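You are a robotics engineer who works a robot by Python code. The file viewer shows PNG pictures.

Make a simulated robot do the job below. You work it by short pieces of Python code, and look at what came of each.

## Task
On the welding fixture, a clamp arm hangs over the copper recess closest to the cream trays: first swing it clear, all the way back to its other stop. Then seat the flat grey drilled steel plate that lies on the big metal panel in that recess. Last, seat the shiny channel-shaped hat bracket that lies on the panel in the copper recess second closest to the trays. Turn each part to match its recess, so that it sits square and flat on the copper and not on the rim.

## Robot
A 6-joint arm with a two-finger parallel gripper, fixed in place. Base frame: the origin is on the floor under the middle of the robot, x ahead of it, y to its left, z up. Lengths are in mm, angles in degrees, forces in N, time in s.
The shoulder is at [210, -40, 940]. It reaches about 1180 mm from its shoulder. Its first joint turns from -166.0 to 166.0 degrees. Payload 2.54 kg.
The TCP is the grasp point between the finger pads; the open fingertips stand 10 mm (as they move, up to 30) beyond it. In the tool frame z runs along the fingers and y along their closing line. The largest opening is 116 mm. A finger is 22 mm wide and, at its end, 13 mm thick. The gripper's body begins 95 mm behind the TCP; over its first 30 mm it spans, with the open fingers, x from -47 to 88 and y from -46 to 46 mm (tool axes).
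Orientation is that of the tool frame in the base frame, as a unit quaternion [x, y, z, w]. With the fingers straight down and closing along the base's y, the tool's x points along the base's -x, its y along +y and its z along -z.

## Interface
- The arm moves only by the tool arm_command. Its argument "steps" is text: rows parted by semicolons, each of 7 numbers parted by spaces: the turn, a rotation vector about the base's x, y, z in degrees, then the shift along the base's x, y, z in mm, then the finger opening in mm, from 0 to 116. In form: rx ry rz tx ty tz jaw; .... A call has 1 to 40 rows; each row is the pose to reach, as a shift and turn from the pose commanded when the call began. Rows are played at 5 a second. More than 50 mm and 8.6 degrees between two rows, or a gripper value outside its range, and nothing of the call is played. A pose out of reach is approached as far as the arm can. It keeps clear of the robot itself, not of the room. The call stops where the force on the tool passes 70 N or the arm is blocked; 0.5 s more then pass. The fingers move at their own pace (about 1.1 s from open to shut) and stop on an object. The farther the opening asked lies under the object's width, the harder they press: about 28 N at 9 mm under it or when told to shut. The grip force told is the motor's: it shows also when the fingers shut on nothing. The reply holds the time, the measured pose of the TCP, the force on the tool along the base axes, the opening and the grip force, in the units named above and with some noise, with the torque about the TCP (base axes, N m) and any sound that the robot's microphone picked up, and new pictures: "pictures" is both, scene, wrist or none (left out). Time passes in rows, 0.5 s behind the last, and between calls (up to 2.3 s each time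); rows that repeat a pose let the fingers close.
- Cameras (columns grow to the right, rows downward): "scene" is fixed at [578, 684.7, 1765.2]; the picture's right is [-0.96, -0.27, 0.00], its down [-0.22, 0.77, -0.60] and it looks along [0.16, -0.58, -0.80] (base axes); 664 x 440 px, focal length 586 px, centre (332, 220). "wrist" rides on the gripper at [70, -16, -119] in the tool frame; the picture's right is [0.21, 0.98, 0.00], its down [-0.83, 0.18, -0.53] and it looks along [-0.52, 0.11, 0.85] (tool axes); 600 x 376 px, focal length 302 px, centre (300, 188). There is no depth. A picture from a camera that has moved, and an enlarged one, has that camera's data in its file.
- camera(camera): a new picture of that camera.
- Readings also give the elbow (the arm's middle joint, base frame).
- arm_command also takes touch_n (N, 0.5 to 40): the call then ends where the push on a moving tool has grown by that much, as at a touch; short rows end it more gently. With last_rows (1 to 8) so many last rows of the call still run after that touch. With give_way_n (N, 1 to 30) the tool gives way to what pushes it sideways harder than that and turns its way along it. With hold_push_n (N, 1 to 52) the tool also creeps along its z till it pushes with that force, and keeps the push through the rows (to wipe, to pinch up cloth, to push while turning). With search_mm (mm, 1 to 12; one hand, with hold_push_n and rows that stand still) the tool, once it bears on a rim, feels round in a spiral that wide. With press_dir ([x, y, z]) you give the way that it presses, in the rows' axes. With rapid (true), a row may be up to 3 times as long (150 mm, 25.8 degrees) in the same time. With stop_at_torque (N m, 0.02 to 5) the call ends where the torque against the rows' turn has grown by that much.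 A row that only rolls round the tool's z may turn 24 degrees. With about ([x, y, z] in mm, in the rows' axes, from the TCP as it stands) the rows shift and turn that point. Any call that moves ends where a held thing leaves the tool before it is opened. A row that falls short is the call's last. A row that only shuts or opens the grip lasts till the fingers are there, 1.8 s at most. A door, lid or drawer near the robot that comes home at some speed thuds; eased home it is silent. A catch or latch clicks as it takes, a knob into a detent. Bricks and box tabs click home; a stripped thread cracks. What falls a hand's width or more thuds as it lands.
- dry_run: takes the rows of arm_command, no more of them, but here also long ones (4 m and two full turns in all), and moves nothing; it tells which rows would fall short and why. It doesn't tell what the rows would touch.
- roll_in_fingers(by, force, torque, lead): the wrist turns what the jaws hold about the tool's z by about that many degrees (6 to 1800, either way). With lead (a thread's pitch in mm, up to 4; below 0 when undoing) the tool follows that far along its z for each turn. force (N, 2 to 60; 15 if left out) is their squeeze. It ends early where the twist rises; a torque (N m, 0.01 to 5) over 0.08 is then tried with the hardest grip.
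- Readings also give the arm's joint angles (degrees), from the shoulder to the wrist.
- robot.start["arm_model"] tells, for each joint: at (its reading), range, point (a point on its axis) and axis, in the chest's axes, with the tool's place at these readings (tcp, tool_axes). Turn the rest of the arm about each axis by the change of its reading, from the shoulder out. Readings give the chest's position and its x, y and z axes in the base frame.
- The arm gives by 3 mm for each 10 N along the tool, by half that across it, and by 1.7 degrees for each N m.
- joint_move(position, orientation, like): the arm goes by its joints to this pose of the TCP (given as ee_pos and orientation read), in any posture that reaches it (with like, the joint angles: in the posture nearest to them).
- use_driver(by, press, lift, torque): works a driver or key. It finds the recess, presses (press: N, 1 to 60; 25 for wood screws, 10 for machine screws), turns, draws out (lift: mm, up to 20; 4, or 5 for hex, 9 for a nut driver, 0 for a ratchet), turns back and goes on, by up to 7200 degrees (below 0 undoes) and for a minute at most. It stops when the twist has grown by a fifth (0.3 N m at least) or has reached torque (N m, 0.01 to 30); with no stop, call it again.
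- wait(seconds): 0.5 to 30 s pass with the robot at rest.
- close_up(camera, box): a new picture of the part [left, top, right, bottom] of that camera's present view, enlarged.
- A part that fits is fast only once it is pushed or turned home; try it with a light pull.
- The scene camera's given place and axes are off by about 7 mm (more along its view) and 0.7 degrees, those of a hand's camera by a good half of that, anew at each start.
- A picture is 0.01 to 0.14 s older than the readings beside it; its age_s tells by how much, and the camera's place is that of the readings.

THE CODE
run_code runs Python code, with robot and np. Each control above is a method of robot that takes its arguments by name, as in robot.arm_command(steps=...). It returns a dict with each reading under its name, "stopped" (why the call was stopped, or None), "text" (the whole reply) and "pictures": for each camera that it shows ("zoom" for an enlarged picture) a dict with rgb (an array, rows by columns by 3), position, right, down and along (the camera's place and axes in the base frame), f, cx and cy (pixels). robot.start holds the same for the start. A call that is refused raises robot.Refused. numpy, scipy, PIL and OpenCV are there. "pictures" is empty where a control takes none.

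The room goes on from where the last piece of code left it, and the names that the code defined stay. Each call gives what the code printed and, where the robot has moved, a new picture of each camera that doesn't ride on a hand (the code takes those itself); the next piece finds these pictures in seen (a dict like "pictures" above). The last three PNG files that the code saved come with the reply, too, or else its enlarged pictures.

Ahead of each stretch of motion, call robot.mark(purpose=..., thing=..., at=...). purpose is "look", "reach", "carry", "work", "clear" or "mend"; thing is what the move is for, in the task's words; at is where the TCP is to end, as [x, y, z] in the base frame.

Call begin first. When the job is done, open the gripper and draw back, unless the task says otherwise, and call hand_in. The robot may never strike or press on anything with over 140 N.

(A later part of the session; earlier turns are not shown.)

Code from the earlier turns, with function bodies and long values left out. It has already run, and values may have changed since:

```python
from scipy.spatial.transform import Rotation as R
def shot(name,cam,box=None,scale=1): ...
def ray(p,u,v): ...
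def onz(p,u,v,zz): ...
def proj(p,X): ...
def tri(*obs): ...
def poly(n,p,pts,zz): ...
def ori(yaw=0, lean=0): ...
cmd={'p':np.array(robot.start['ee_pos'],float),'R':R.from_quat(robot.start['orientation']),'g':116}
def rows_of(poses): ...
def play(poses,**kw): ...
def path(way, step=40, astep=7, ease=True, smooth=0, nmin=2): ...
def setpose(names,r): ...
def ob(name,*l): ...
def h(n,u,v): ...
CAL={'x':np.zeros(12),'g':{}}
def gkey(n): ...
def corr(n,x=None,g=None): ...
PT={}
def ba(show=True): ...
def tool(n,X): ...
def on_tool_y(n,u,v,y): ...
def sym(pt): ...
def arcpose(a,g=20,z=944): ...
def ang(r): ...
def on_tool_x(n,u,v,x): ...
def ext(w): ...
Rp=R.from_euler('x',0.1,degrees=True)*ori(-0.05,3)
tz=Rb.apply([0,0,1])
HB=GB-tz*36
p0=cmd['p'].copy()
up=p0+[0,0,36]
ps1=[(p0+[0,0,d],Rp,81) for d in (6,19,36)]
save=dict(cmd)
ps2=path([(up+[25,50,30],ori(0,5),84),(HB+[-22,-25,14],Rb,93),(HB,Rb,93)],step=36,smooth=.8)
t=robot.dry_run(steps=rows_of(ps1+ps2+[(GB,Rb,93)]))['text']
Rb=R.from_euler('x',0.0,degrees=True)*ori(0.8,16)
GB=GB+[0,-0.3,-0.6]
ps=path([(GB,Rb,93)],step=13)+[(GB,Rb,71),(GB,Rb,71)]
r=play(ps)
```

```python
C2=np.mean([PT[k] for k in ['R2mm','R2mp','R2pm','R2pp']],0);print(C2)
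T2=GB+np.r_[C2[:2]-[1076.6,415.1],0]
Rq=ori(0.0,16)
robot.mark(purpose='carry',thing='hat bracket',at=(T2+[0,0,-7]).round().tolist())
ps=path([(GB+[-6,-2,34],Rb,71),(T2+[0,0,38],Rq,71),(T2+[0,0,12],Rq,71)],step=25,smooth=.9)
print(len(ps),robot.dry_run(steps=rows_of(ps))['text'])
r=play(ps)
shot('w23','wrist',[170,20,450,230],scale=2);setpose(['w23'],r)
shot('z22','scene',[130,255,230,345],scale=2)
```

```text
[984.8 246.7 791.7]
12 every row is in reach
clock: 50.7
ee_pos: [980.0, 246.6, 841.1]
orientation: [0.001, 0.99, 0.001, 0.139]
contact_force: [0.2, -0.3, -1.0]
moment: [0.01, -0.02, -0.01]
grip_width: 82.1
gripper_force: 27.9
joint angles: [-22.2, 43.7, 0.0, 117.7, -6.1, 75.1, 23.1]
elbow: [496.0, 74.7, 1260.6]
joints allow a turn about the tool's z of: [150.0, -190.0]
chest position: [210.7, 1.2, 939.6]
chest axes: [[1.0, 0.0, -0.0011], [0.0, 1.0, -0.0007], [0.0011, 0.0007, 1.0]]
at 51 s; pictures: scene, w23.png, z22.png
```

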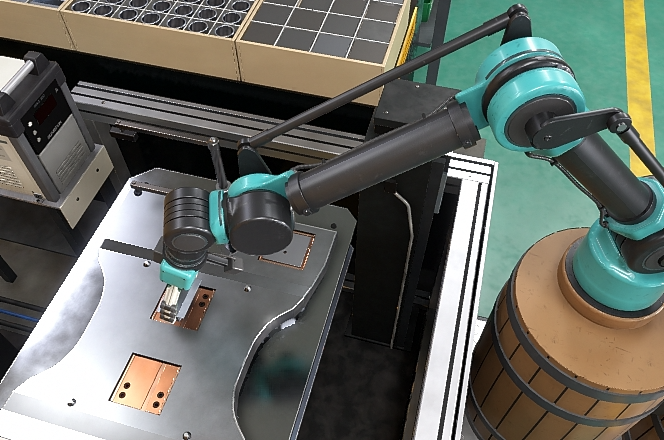

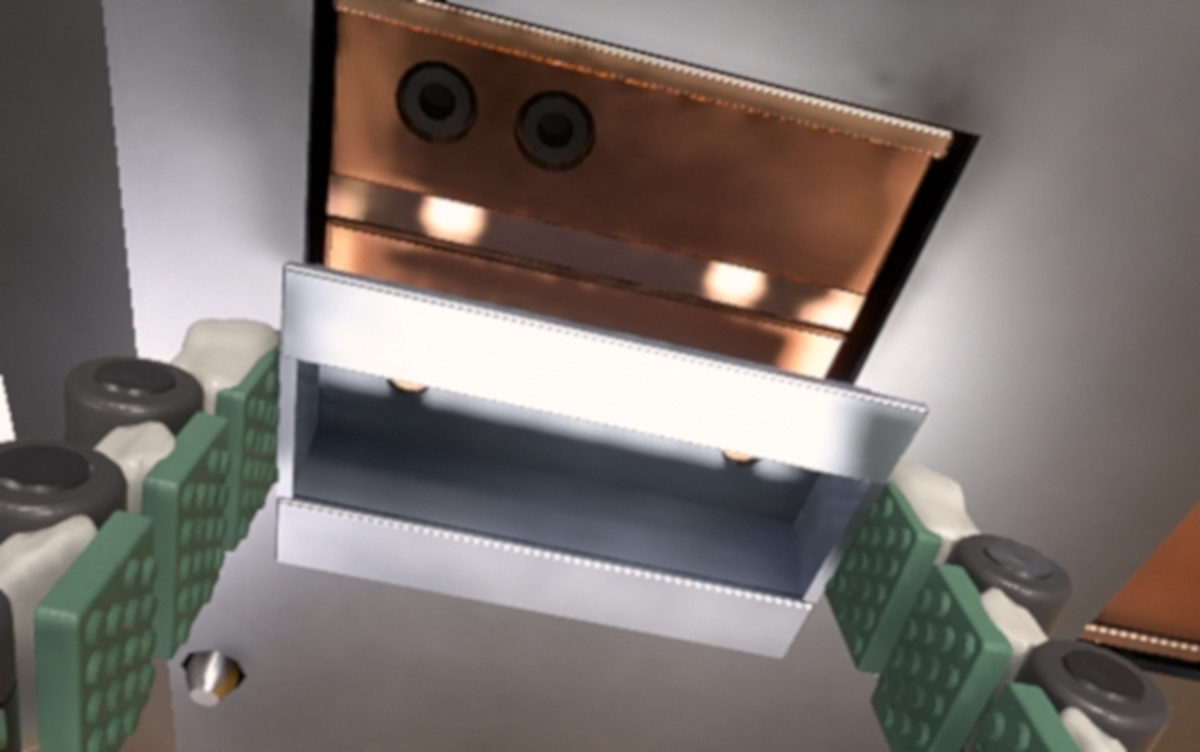

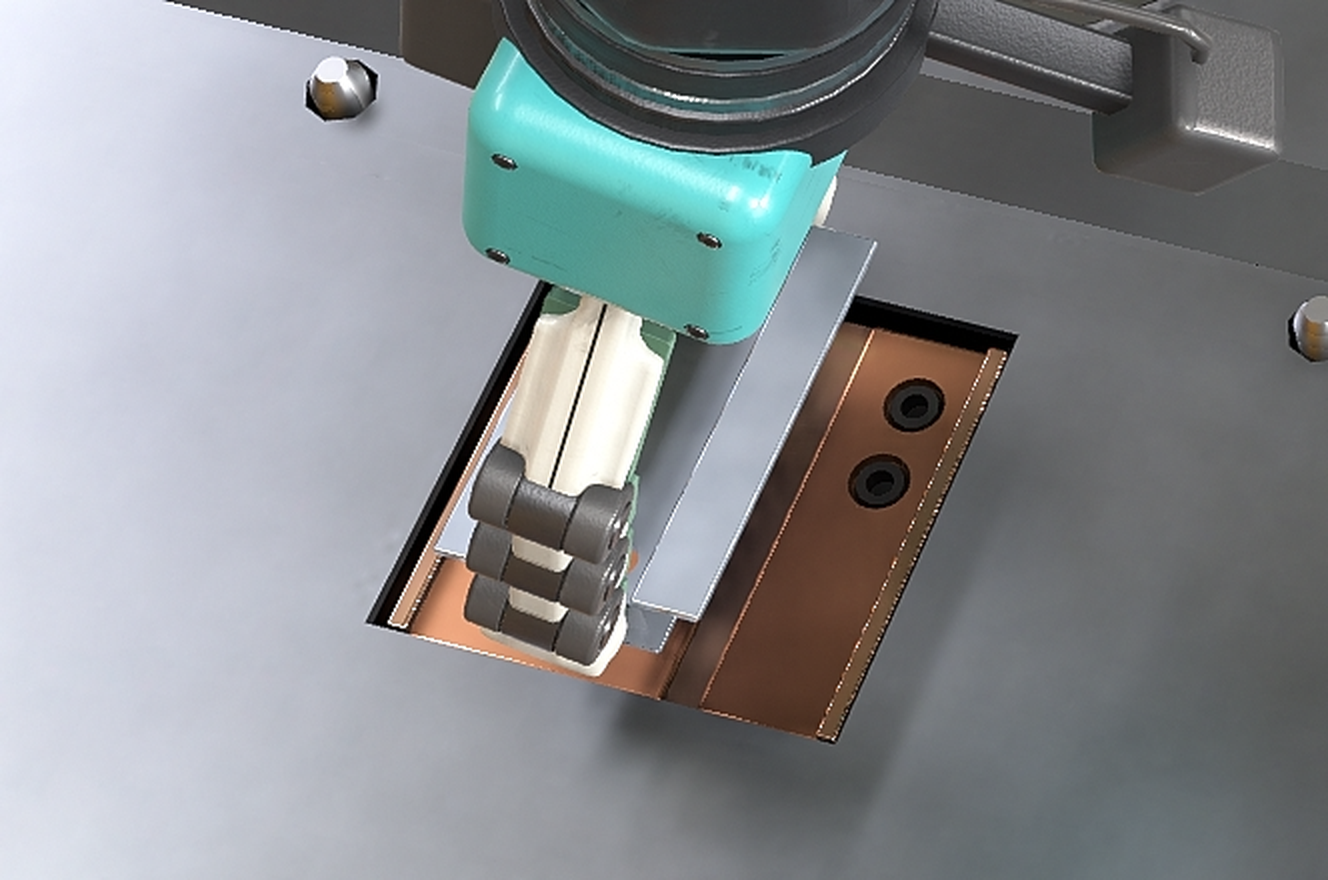

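```python
ob('r2c',h('w23',436,101),h('z22',914,405));ob('r2d',h('w23',555,130),h('z22',879,481));ob('R2mp',h('w23',981,135),h('z22',836,744));ob('R2mm',h('z22',1019,335));ob('R2pp',h('z22',365,623))
ob('pinA',h('w23',206,694),h('z22',330,69),h('w13',311,213))
ob('Cmm',h('w23',285,264),h('z22',877,241));ob('Cmp',h('w23',928,408),h('z22',696,617));ob('Cpp',h('w23',782,658),h('z22',435,550))
ba(False)
for k in ['R2mm','R2mp','R2pm','R2pp','r2c','Cmm','Cmp','Cpp']:print(k,PT[k])
C2=np.mean([PT[k] for k in ['R2mm','R2mp','R2pm','R2pp']],0);print(C2)
A=poly('brk',corr('w23'),[(285/2,264/2),(928/2,408/2),(782/2,658/2),(277/2,562/2)],PT['Cmm'][2]);
```

```text
cost 72.01493634182755 n 191 max 3.1253560721332008
[-5.39, -0.68, 20.03, -0.42, 0.29, 0.3, -1.36, 5.44, 3.07, 0.12, 0.01, -0.22]
[1.7, 2.27, 1.63, 0.11, 0.09, 0.06, 0.39, 0.91, 1.54, 0.07, 0.07, 0.08]
R2mm [938.  202.6 790.6]
R2mp [938.3 291.1 790.4]
R2pm [1031.3  202.7  790.3]
R2pp [1031.8  291.3  790.1]
r2c [953.8 218.9 784. ]
Cmm [958.8 207.1 823.4]
Cmp [959.6 288.  823.4]
Cpp [1010.7  287.7  823.7]
[984.9 246.9 790.3]
brk ctr [985.1 247.5 823.4]
[[958.8, 207.2], [959.5, 288.0], [1011.4, 287.9], [1010.8, 206.8]]
   len 80.8 ang 89.5   len 51.9 ang -0.1   len 81.1 ang -90.4   len 52.0 ang 179.6
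at 51 s; pictures: none, as the robot has not moved
```

```python
base=cmd['p']+[0,-0.6,0];Rq=ori(0.25,16)
ps=[(base+[0,0,-d],Rq,71) for d in [5,10,14,16.5,18,19.5,21,22.5,24,25.5]]
r=play(ps,touch_n=3)
shot('w24','wrist',[170,20,450,230],scale=2);setpose(['w24'],r)
shot('z23','scene',[130,255,230,345],scale=2)
```

```text
clock: 52.7
ee_pos: [980.2, 246.0, 820.4]
orientation: [-0.004, 0.99, 0.001, 0.138]
contact_force: [-0.1, 0.3, 0.2]
moment: [-0.05, 0.02, 0.0]
grip_width: 82.1
gripper_force: 27.9
joint angles: [-22.1, 44.9, 0.0, 119.9, -6.0, 75.2, 22.5]
elbow: [500.4, 77.0, 1255.9]
joints allow a turn about the tool's z of: [150.0, -190.0]
chest position: [210.7, 1.2, 939.6]
chest axes: [[1.0, 0.0, -0.0011], [0.0, 1.0, -0.0006], [0.0011, 0.0006, 1.0]]
stopped in row 7: the force on the tool changed by as much as was asked; the commanded pose now lies on the row's line, as far along as the tool got
at 53 s; pictures: scene, w24.png, z23.png
```

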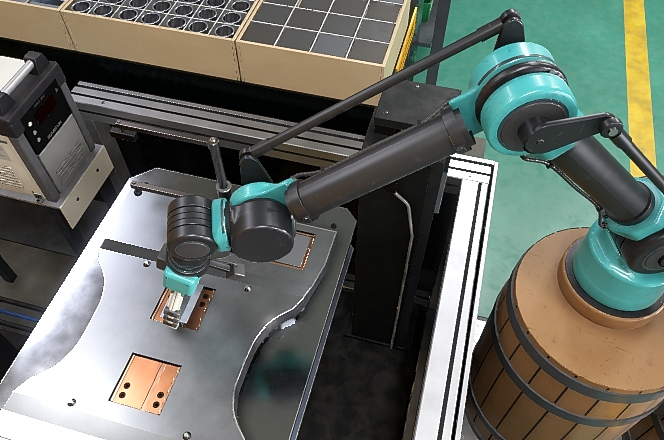

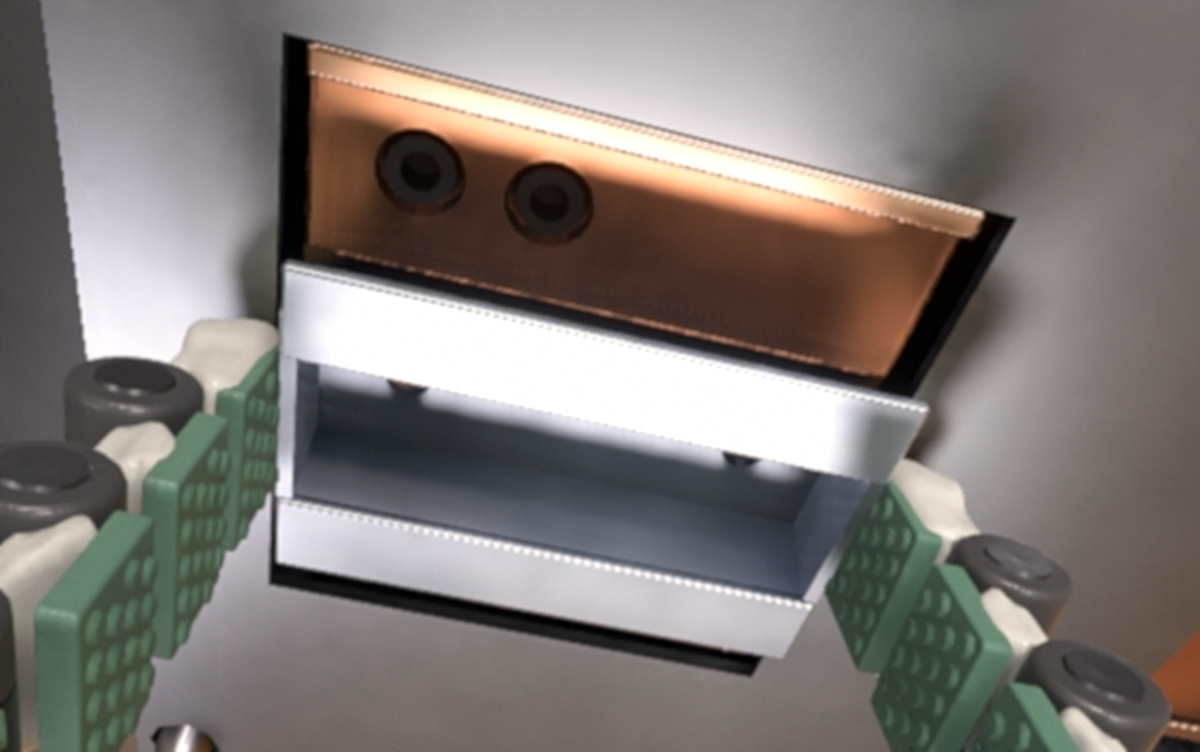

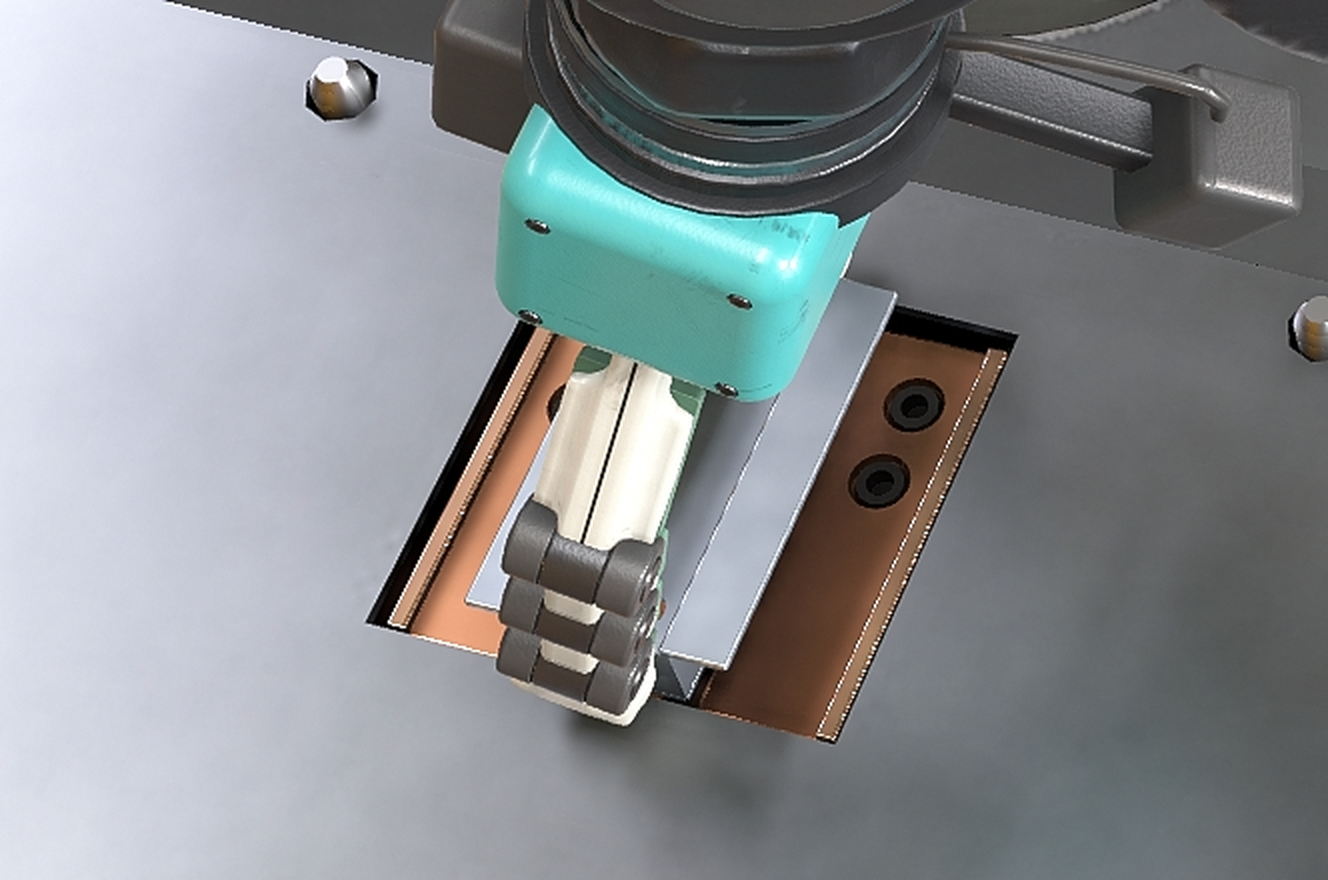

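```python
cmd['p']=np.r_[base[:2],820.0];cmd['R']=Rq
p0=cmd['p'].copy();E=np.array([900,215,975])
robot.mark(purpose='clear',thing='hat bracket',at=E.tolist())
cmd['g']=95
ps=[(p0,Rq,95)]+path([(p0+[-10,0,50],Rq,95),(E,Rq,95)],step=28,smooth=.8)
r=play(ps)
shot('w25','wrist',[200,0,440,160],scale=2);setpose(['w25'],r)
shot('z24','scene',[140,265,228,340],scale=2)
shot('z25','scene',[100,110,330,280],scale=2)
```

```text
clock: 55.6
ee_pos: [899.7, 215.0, 977.8]
orientation: [-0.004, 0.99, 0.001, 0.138]
contact_force: [0.1, 0.2, 0.1]
moment: [0.0, -0.01, 0.0]
grip_width: 95.4
gripper_force: 0.1
joint angles: [-22.2, 26.3, 0.0, 108.4, -6.0, 75.2, 22.6]
elbow: [392.7, 33.0, 1343.3]
joints allow a turn about the tool's z of: [150.0, -190.0]
chest position: [210.6, 1.0, 939.6]
chest axes: [[1.0, 0.0, -0.0009], [0.0, 1.0, -0.0004], [0.0009, 0.0004, 1.0]]
at 56 s; pictures: scene, w25.png, z24.png, z25.png
```

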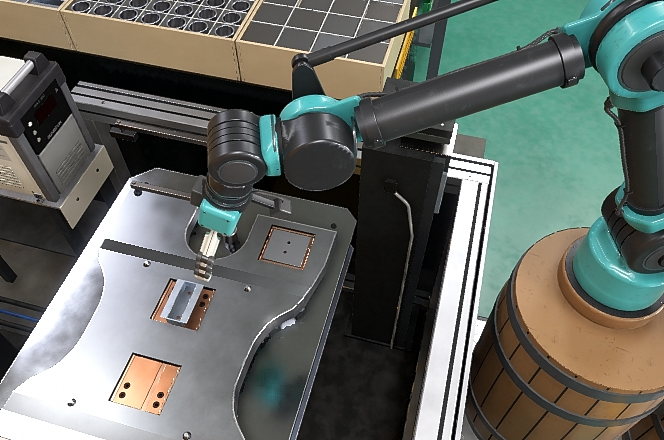

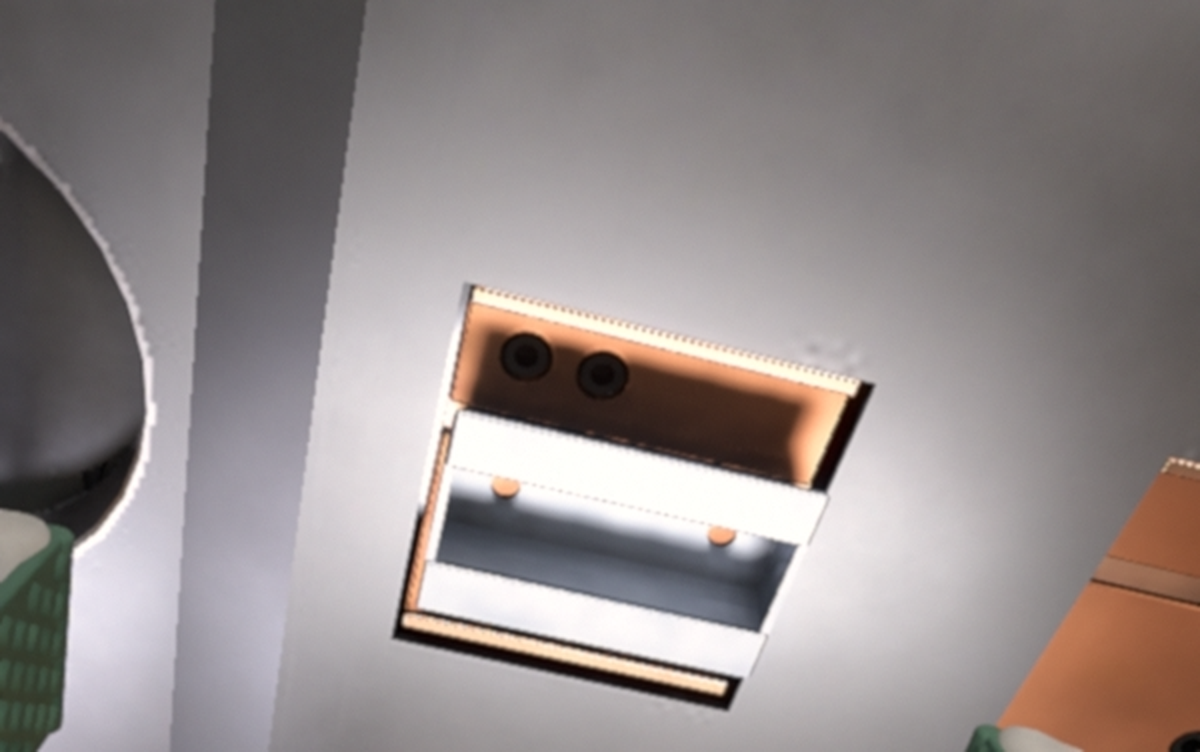

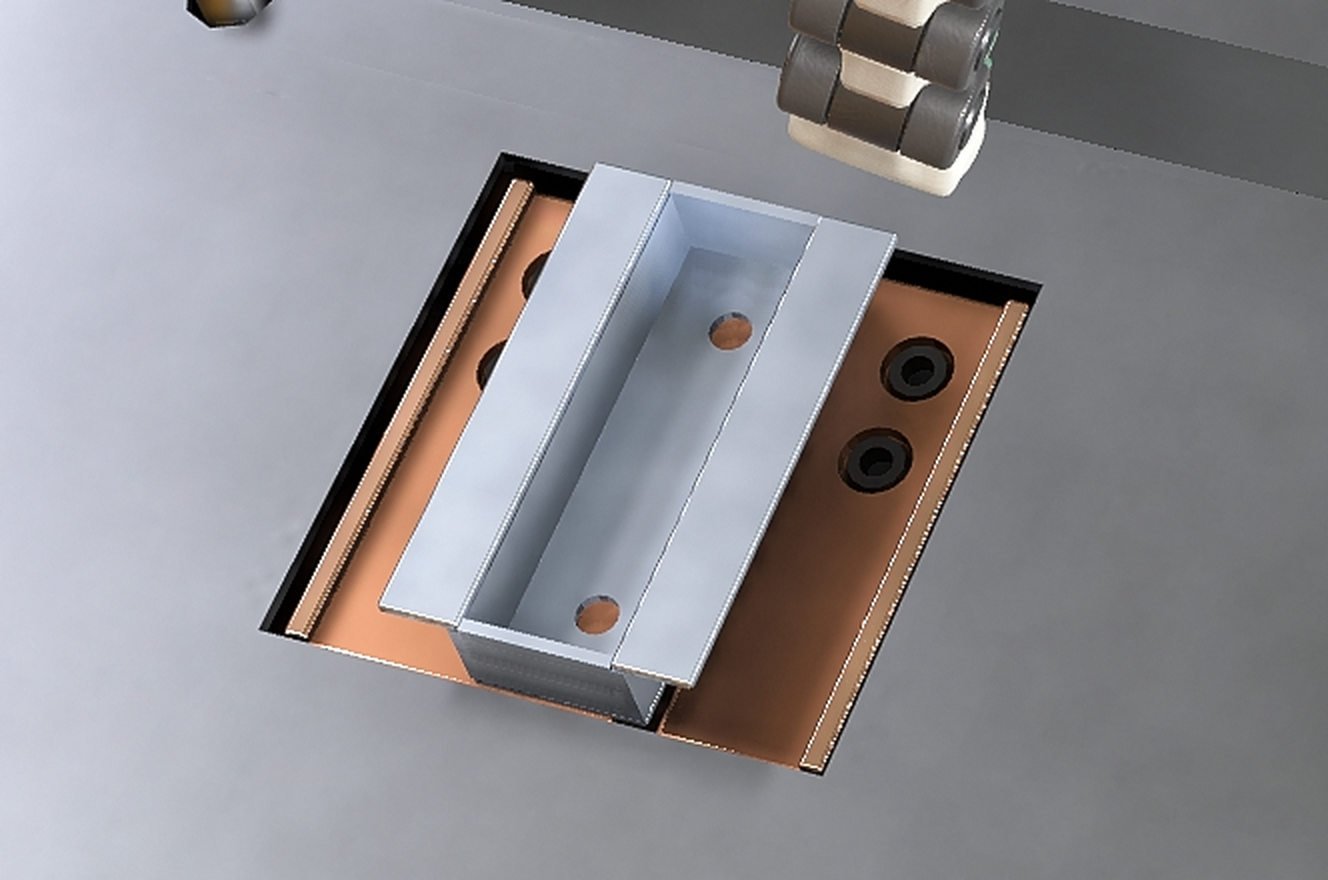

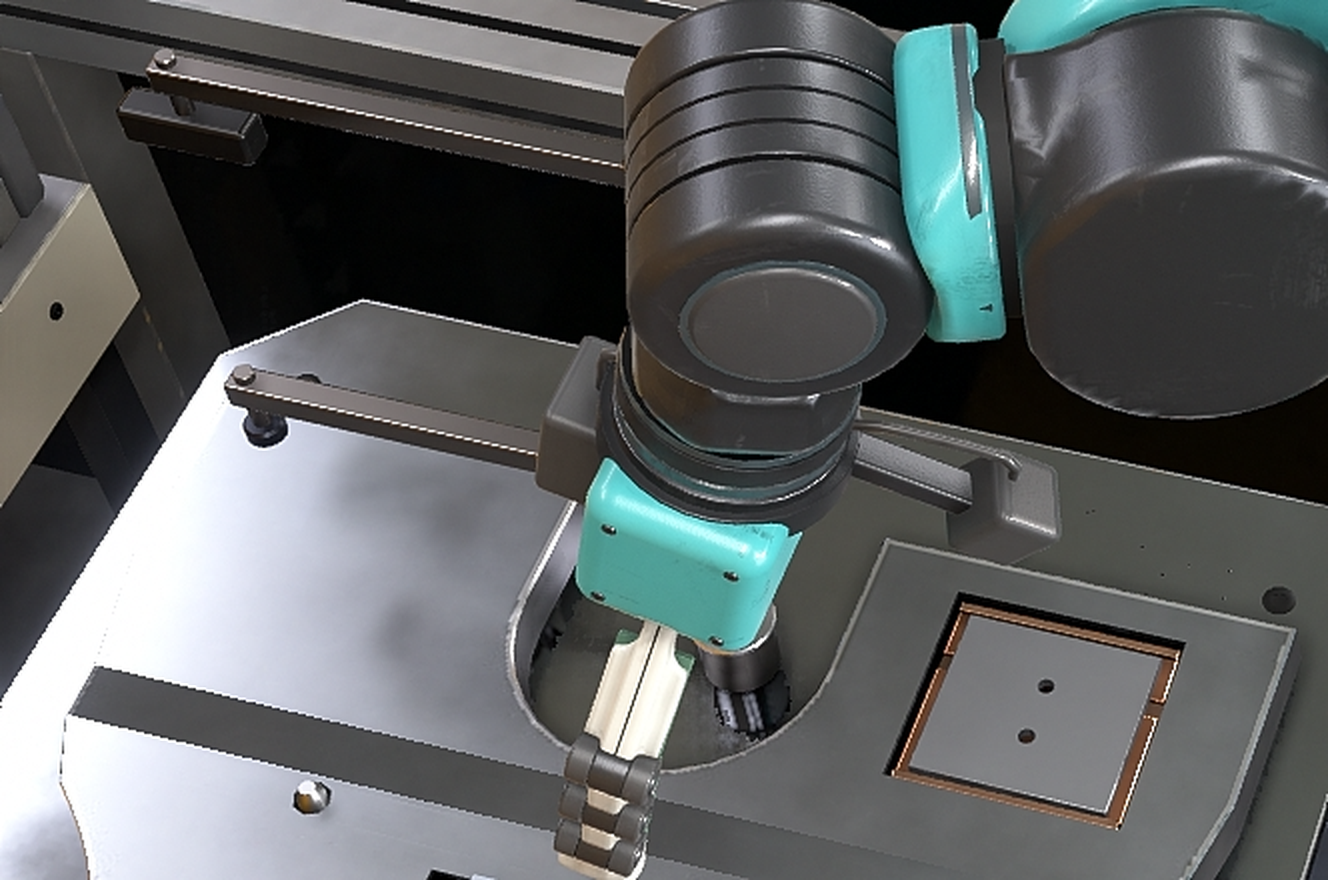

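```python
ob('r2c',h('w25',526,356),h('z24',917,369));ob('r2d',h('w25',602,375),h('z24',876,461));ob('R2mp',h('w25',875,384),h('z24',823,776));ob('R2pp',h('w25',729,711),h('z24',258,629));ob('R2pm',h('w25',392,637),h('z24',501,152))
ob('Dmm',h('w25',458,408),h('z24',896,234));ob('Dmp',h('w25',829,492),h('z24',693,684));ob('Dpp',h('w25',749,679),h('z24',379,604));ob('Dpm',h('w25',417,611),h('z24',596,162))
ba(False)
for k in ['r2c','R2mm','Dmm','Dmp','Dpp','Dpm']:print(k,PT[k])
print(np.mean([PT[k] for k in ['Dmm','Dmp','Dpp','Dpm']],0),np.mean([PT[k] for k in ['R2mm','R2mp','R2pm','R2pp']],0))
X=onz(corr('z25'),164/2,56/2,PT['armtipB'][2]);d=X-PT['post1'];print('clamp',X,PT['armtipB'],np.degrees(np.arctan2(d[1],d[0])))
print('clamp2',onz(corr('z25'),243/2,374/2,PT['arm2tip'][2]),PT['arm2tip'])
```

```text
cost 79.55437348158648 n 215 max 3.1936800426557
[-5.57, -1.43, 19.42, -0.43, 0.3, 0.3, -1.42, 6.02, 2.13, 0.15, 0.03, -0.21]
[1.68, 2.24, 1.59, 0.11, 0.09, 0.06, 0.39, 0.86, 1.47, 0.07, 0.06, 0.08]
r2c [953.7 218.9 785. ]
R2mm [937.9 202.6 791.7]
Dmm [958.8 206.5 804.3]
Dmp [958.1 287.3 804.3]
Dpp [1009.3  287.9  805.6]
Dpm [1009.6  207.3  806. ]
[983.9 247.3 805. ] [984.7 246.9 791.5]
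clamp [1215.1  -32.1  933.9] [1215.4  -32.6  933.9] -0.0041479780905431165
clamp2 [1148.8   66.6  879.6] [1149.6   65.6  879.6]
at 56 s; pictures: none, as the robot has not moved
```

```python
zc=PT['r2c'][2];zp=PT['R3pp'][2]
a=poly('held',corr('z23'),[(897/2,291/2),(726/2,667/2),(465/2,600/2)],zc+19.8)
b=poly('now',corr('z24'),[(896/2,234/2),(693/2,684/2),(379/2,604/2),(596/2,162/2)],zc+19.8)
hn=(onz(corr('z24'),731/2,330/2,zc+2.3)+onz(corr('z24'),598/2,614/2,zc+2.3))/2
c=poly('before',corr('z3'),[(438,99),(311,348),(154,306),(289,62)],zp+19.8)
hb=(onz(corr('z3'),358,146,zp+2.3)+onz(corr('z3'),275,303,zp+2.3))/2
print('top minus floor now',b.mean(0)-hn,'before',c.mean(0)-hb)
shot('z26','scene',[250,215,325,278],scale=2)
```

```text
held ctr [975.6 260.5 804.8]
[[958.8, 206.4], [958.3, 287.5], [1009.8, 287.5]]
   len 81.1 ang 90.3   len 51.5 ang 0.1   len 95.9 ang -122.2
now ctr [984.  247.3 804.8]
[[958.7, 206.8], [958.0, 287.6], [1009.6, 287.7], [1009.8, 207.1]]
   len 80.8 ang 90.5   len 51.5 ang 0.2   len 80.7 ang -89.8   len 51.1 ang -179.7
before ctr [1076.5  415.1  811.6]
[[1051.5, 374.2], [1050.5, 455.1], [1101.9, 455.9], [1102.2, 375.3]]
   len 80.9 ang 90.7   len 51.4 ang 0.9   len 80.6 ang -89.8   len 50.7 ang -178.8
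top minus floor now [ 0.  -0.  17.5] before [-0.2 -0.3 17.5]
at 56 s; pictures: z26.png
```

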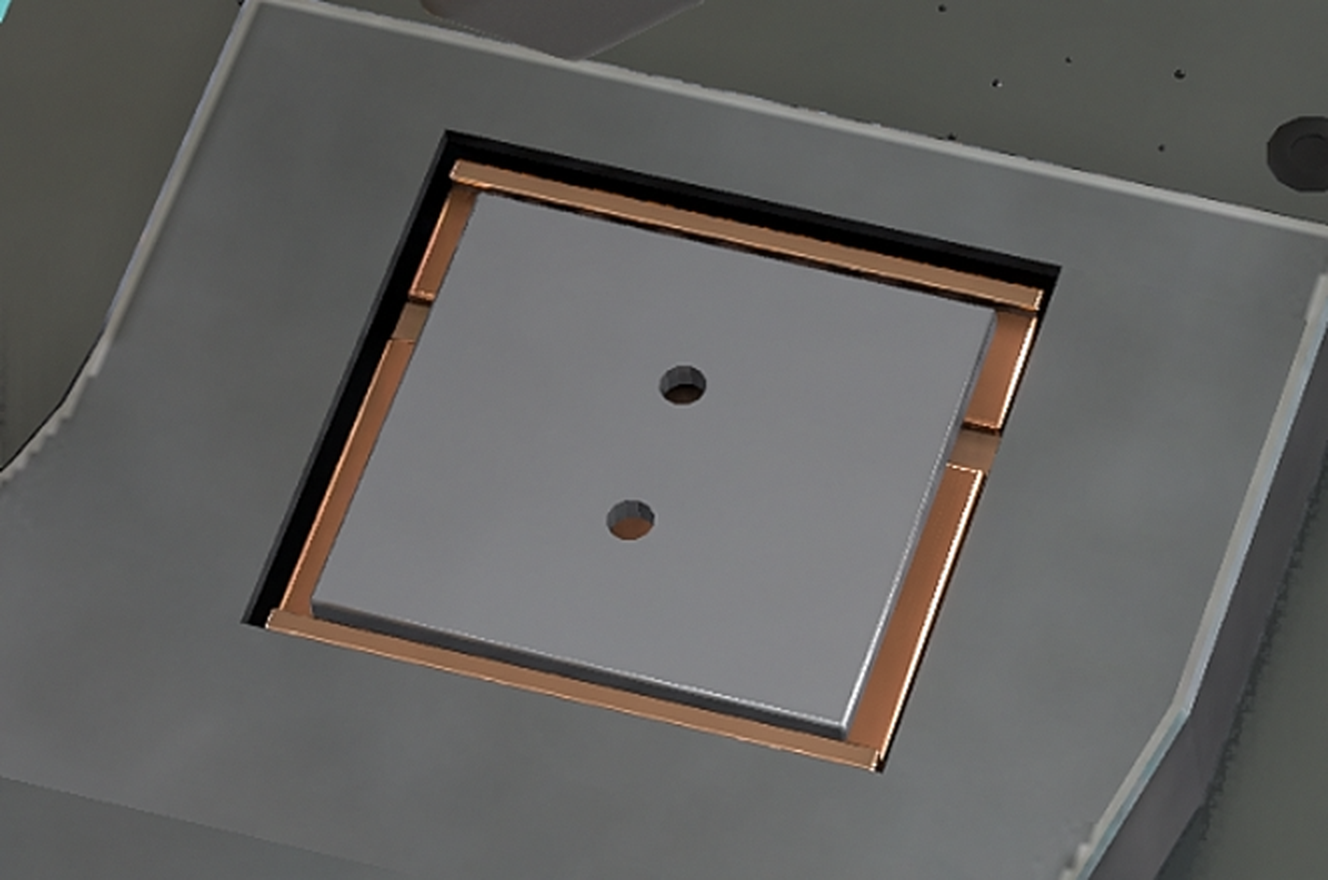

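Request:
hand_in()

```text
Handed in.
```

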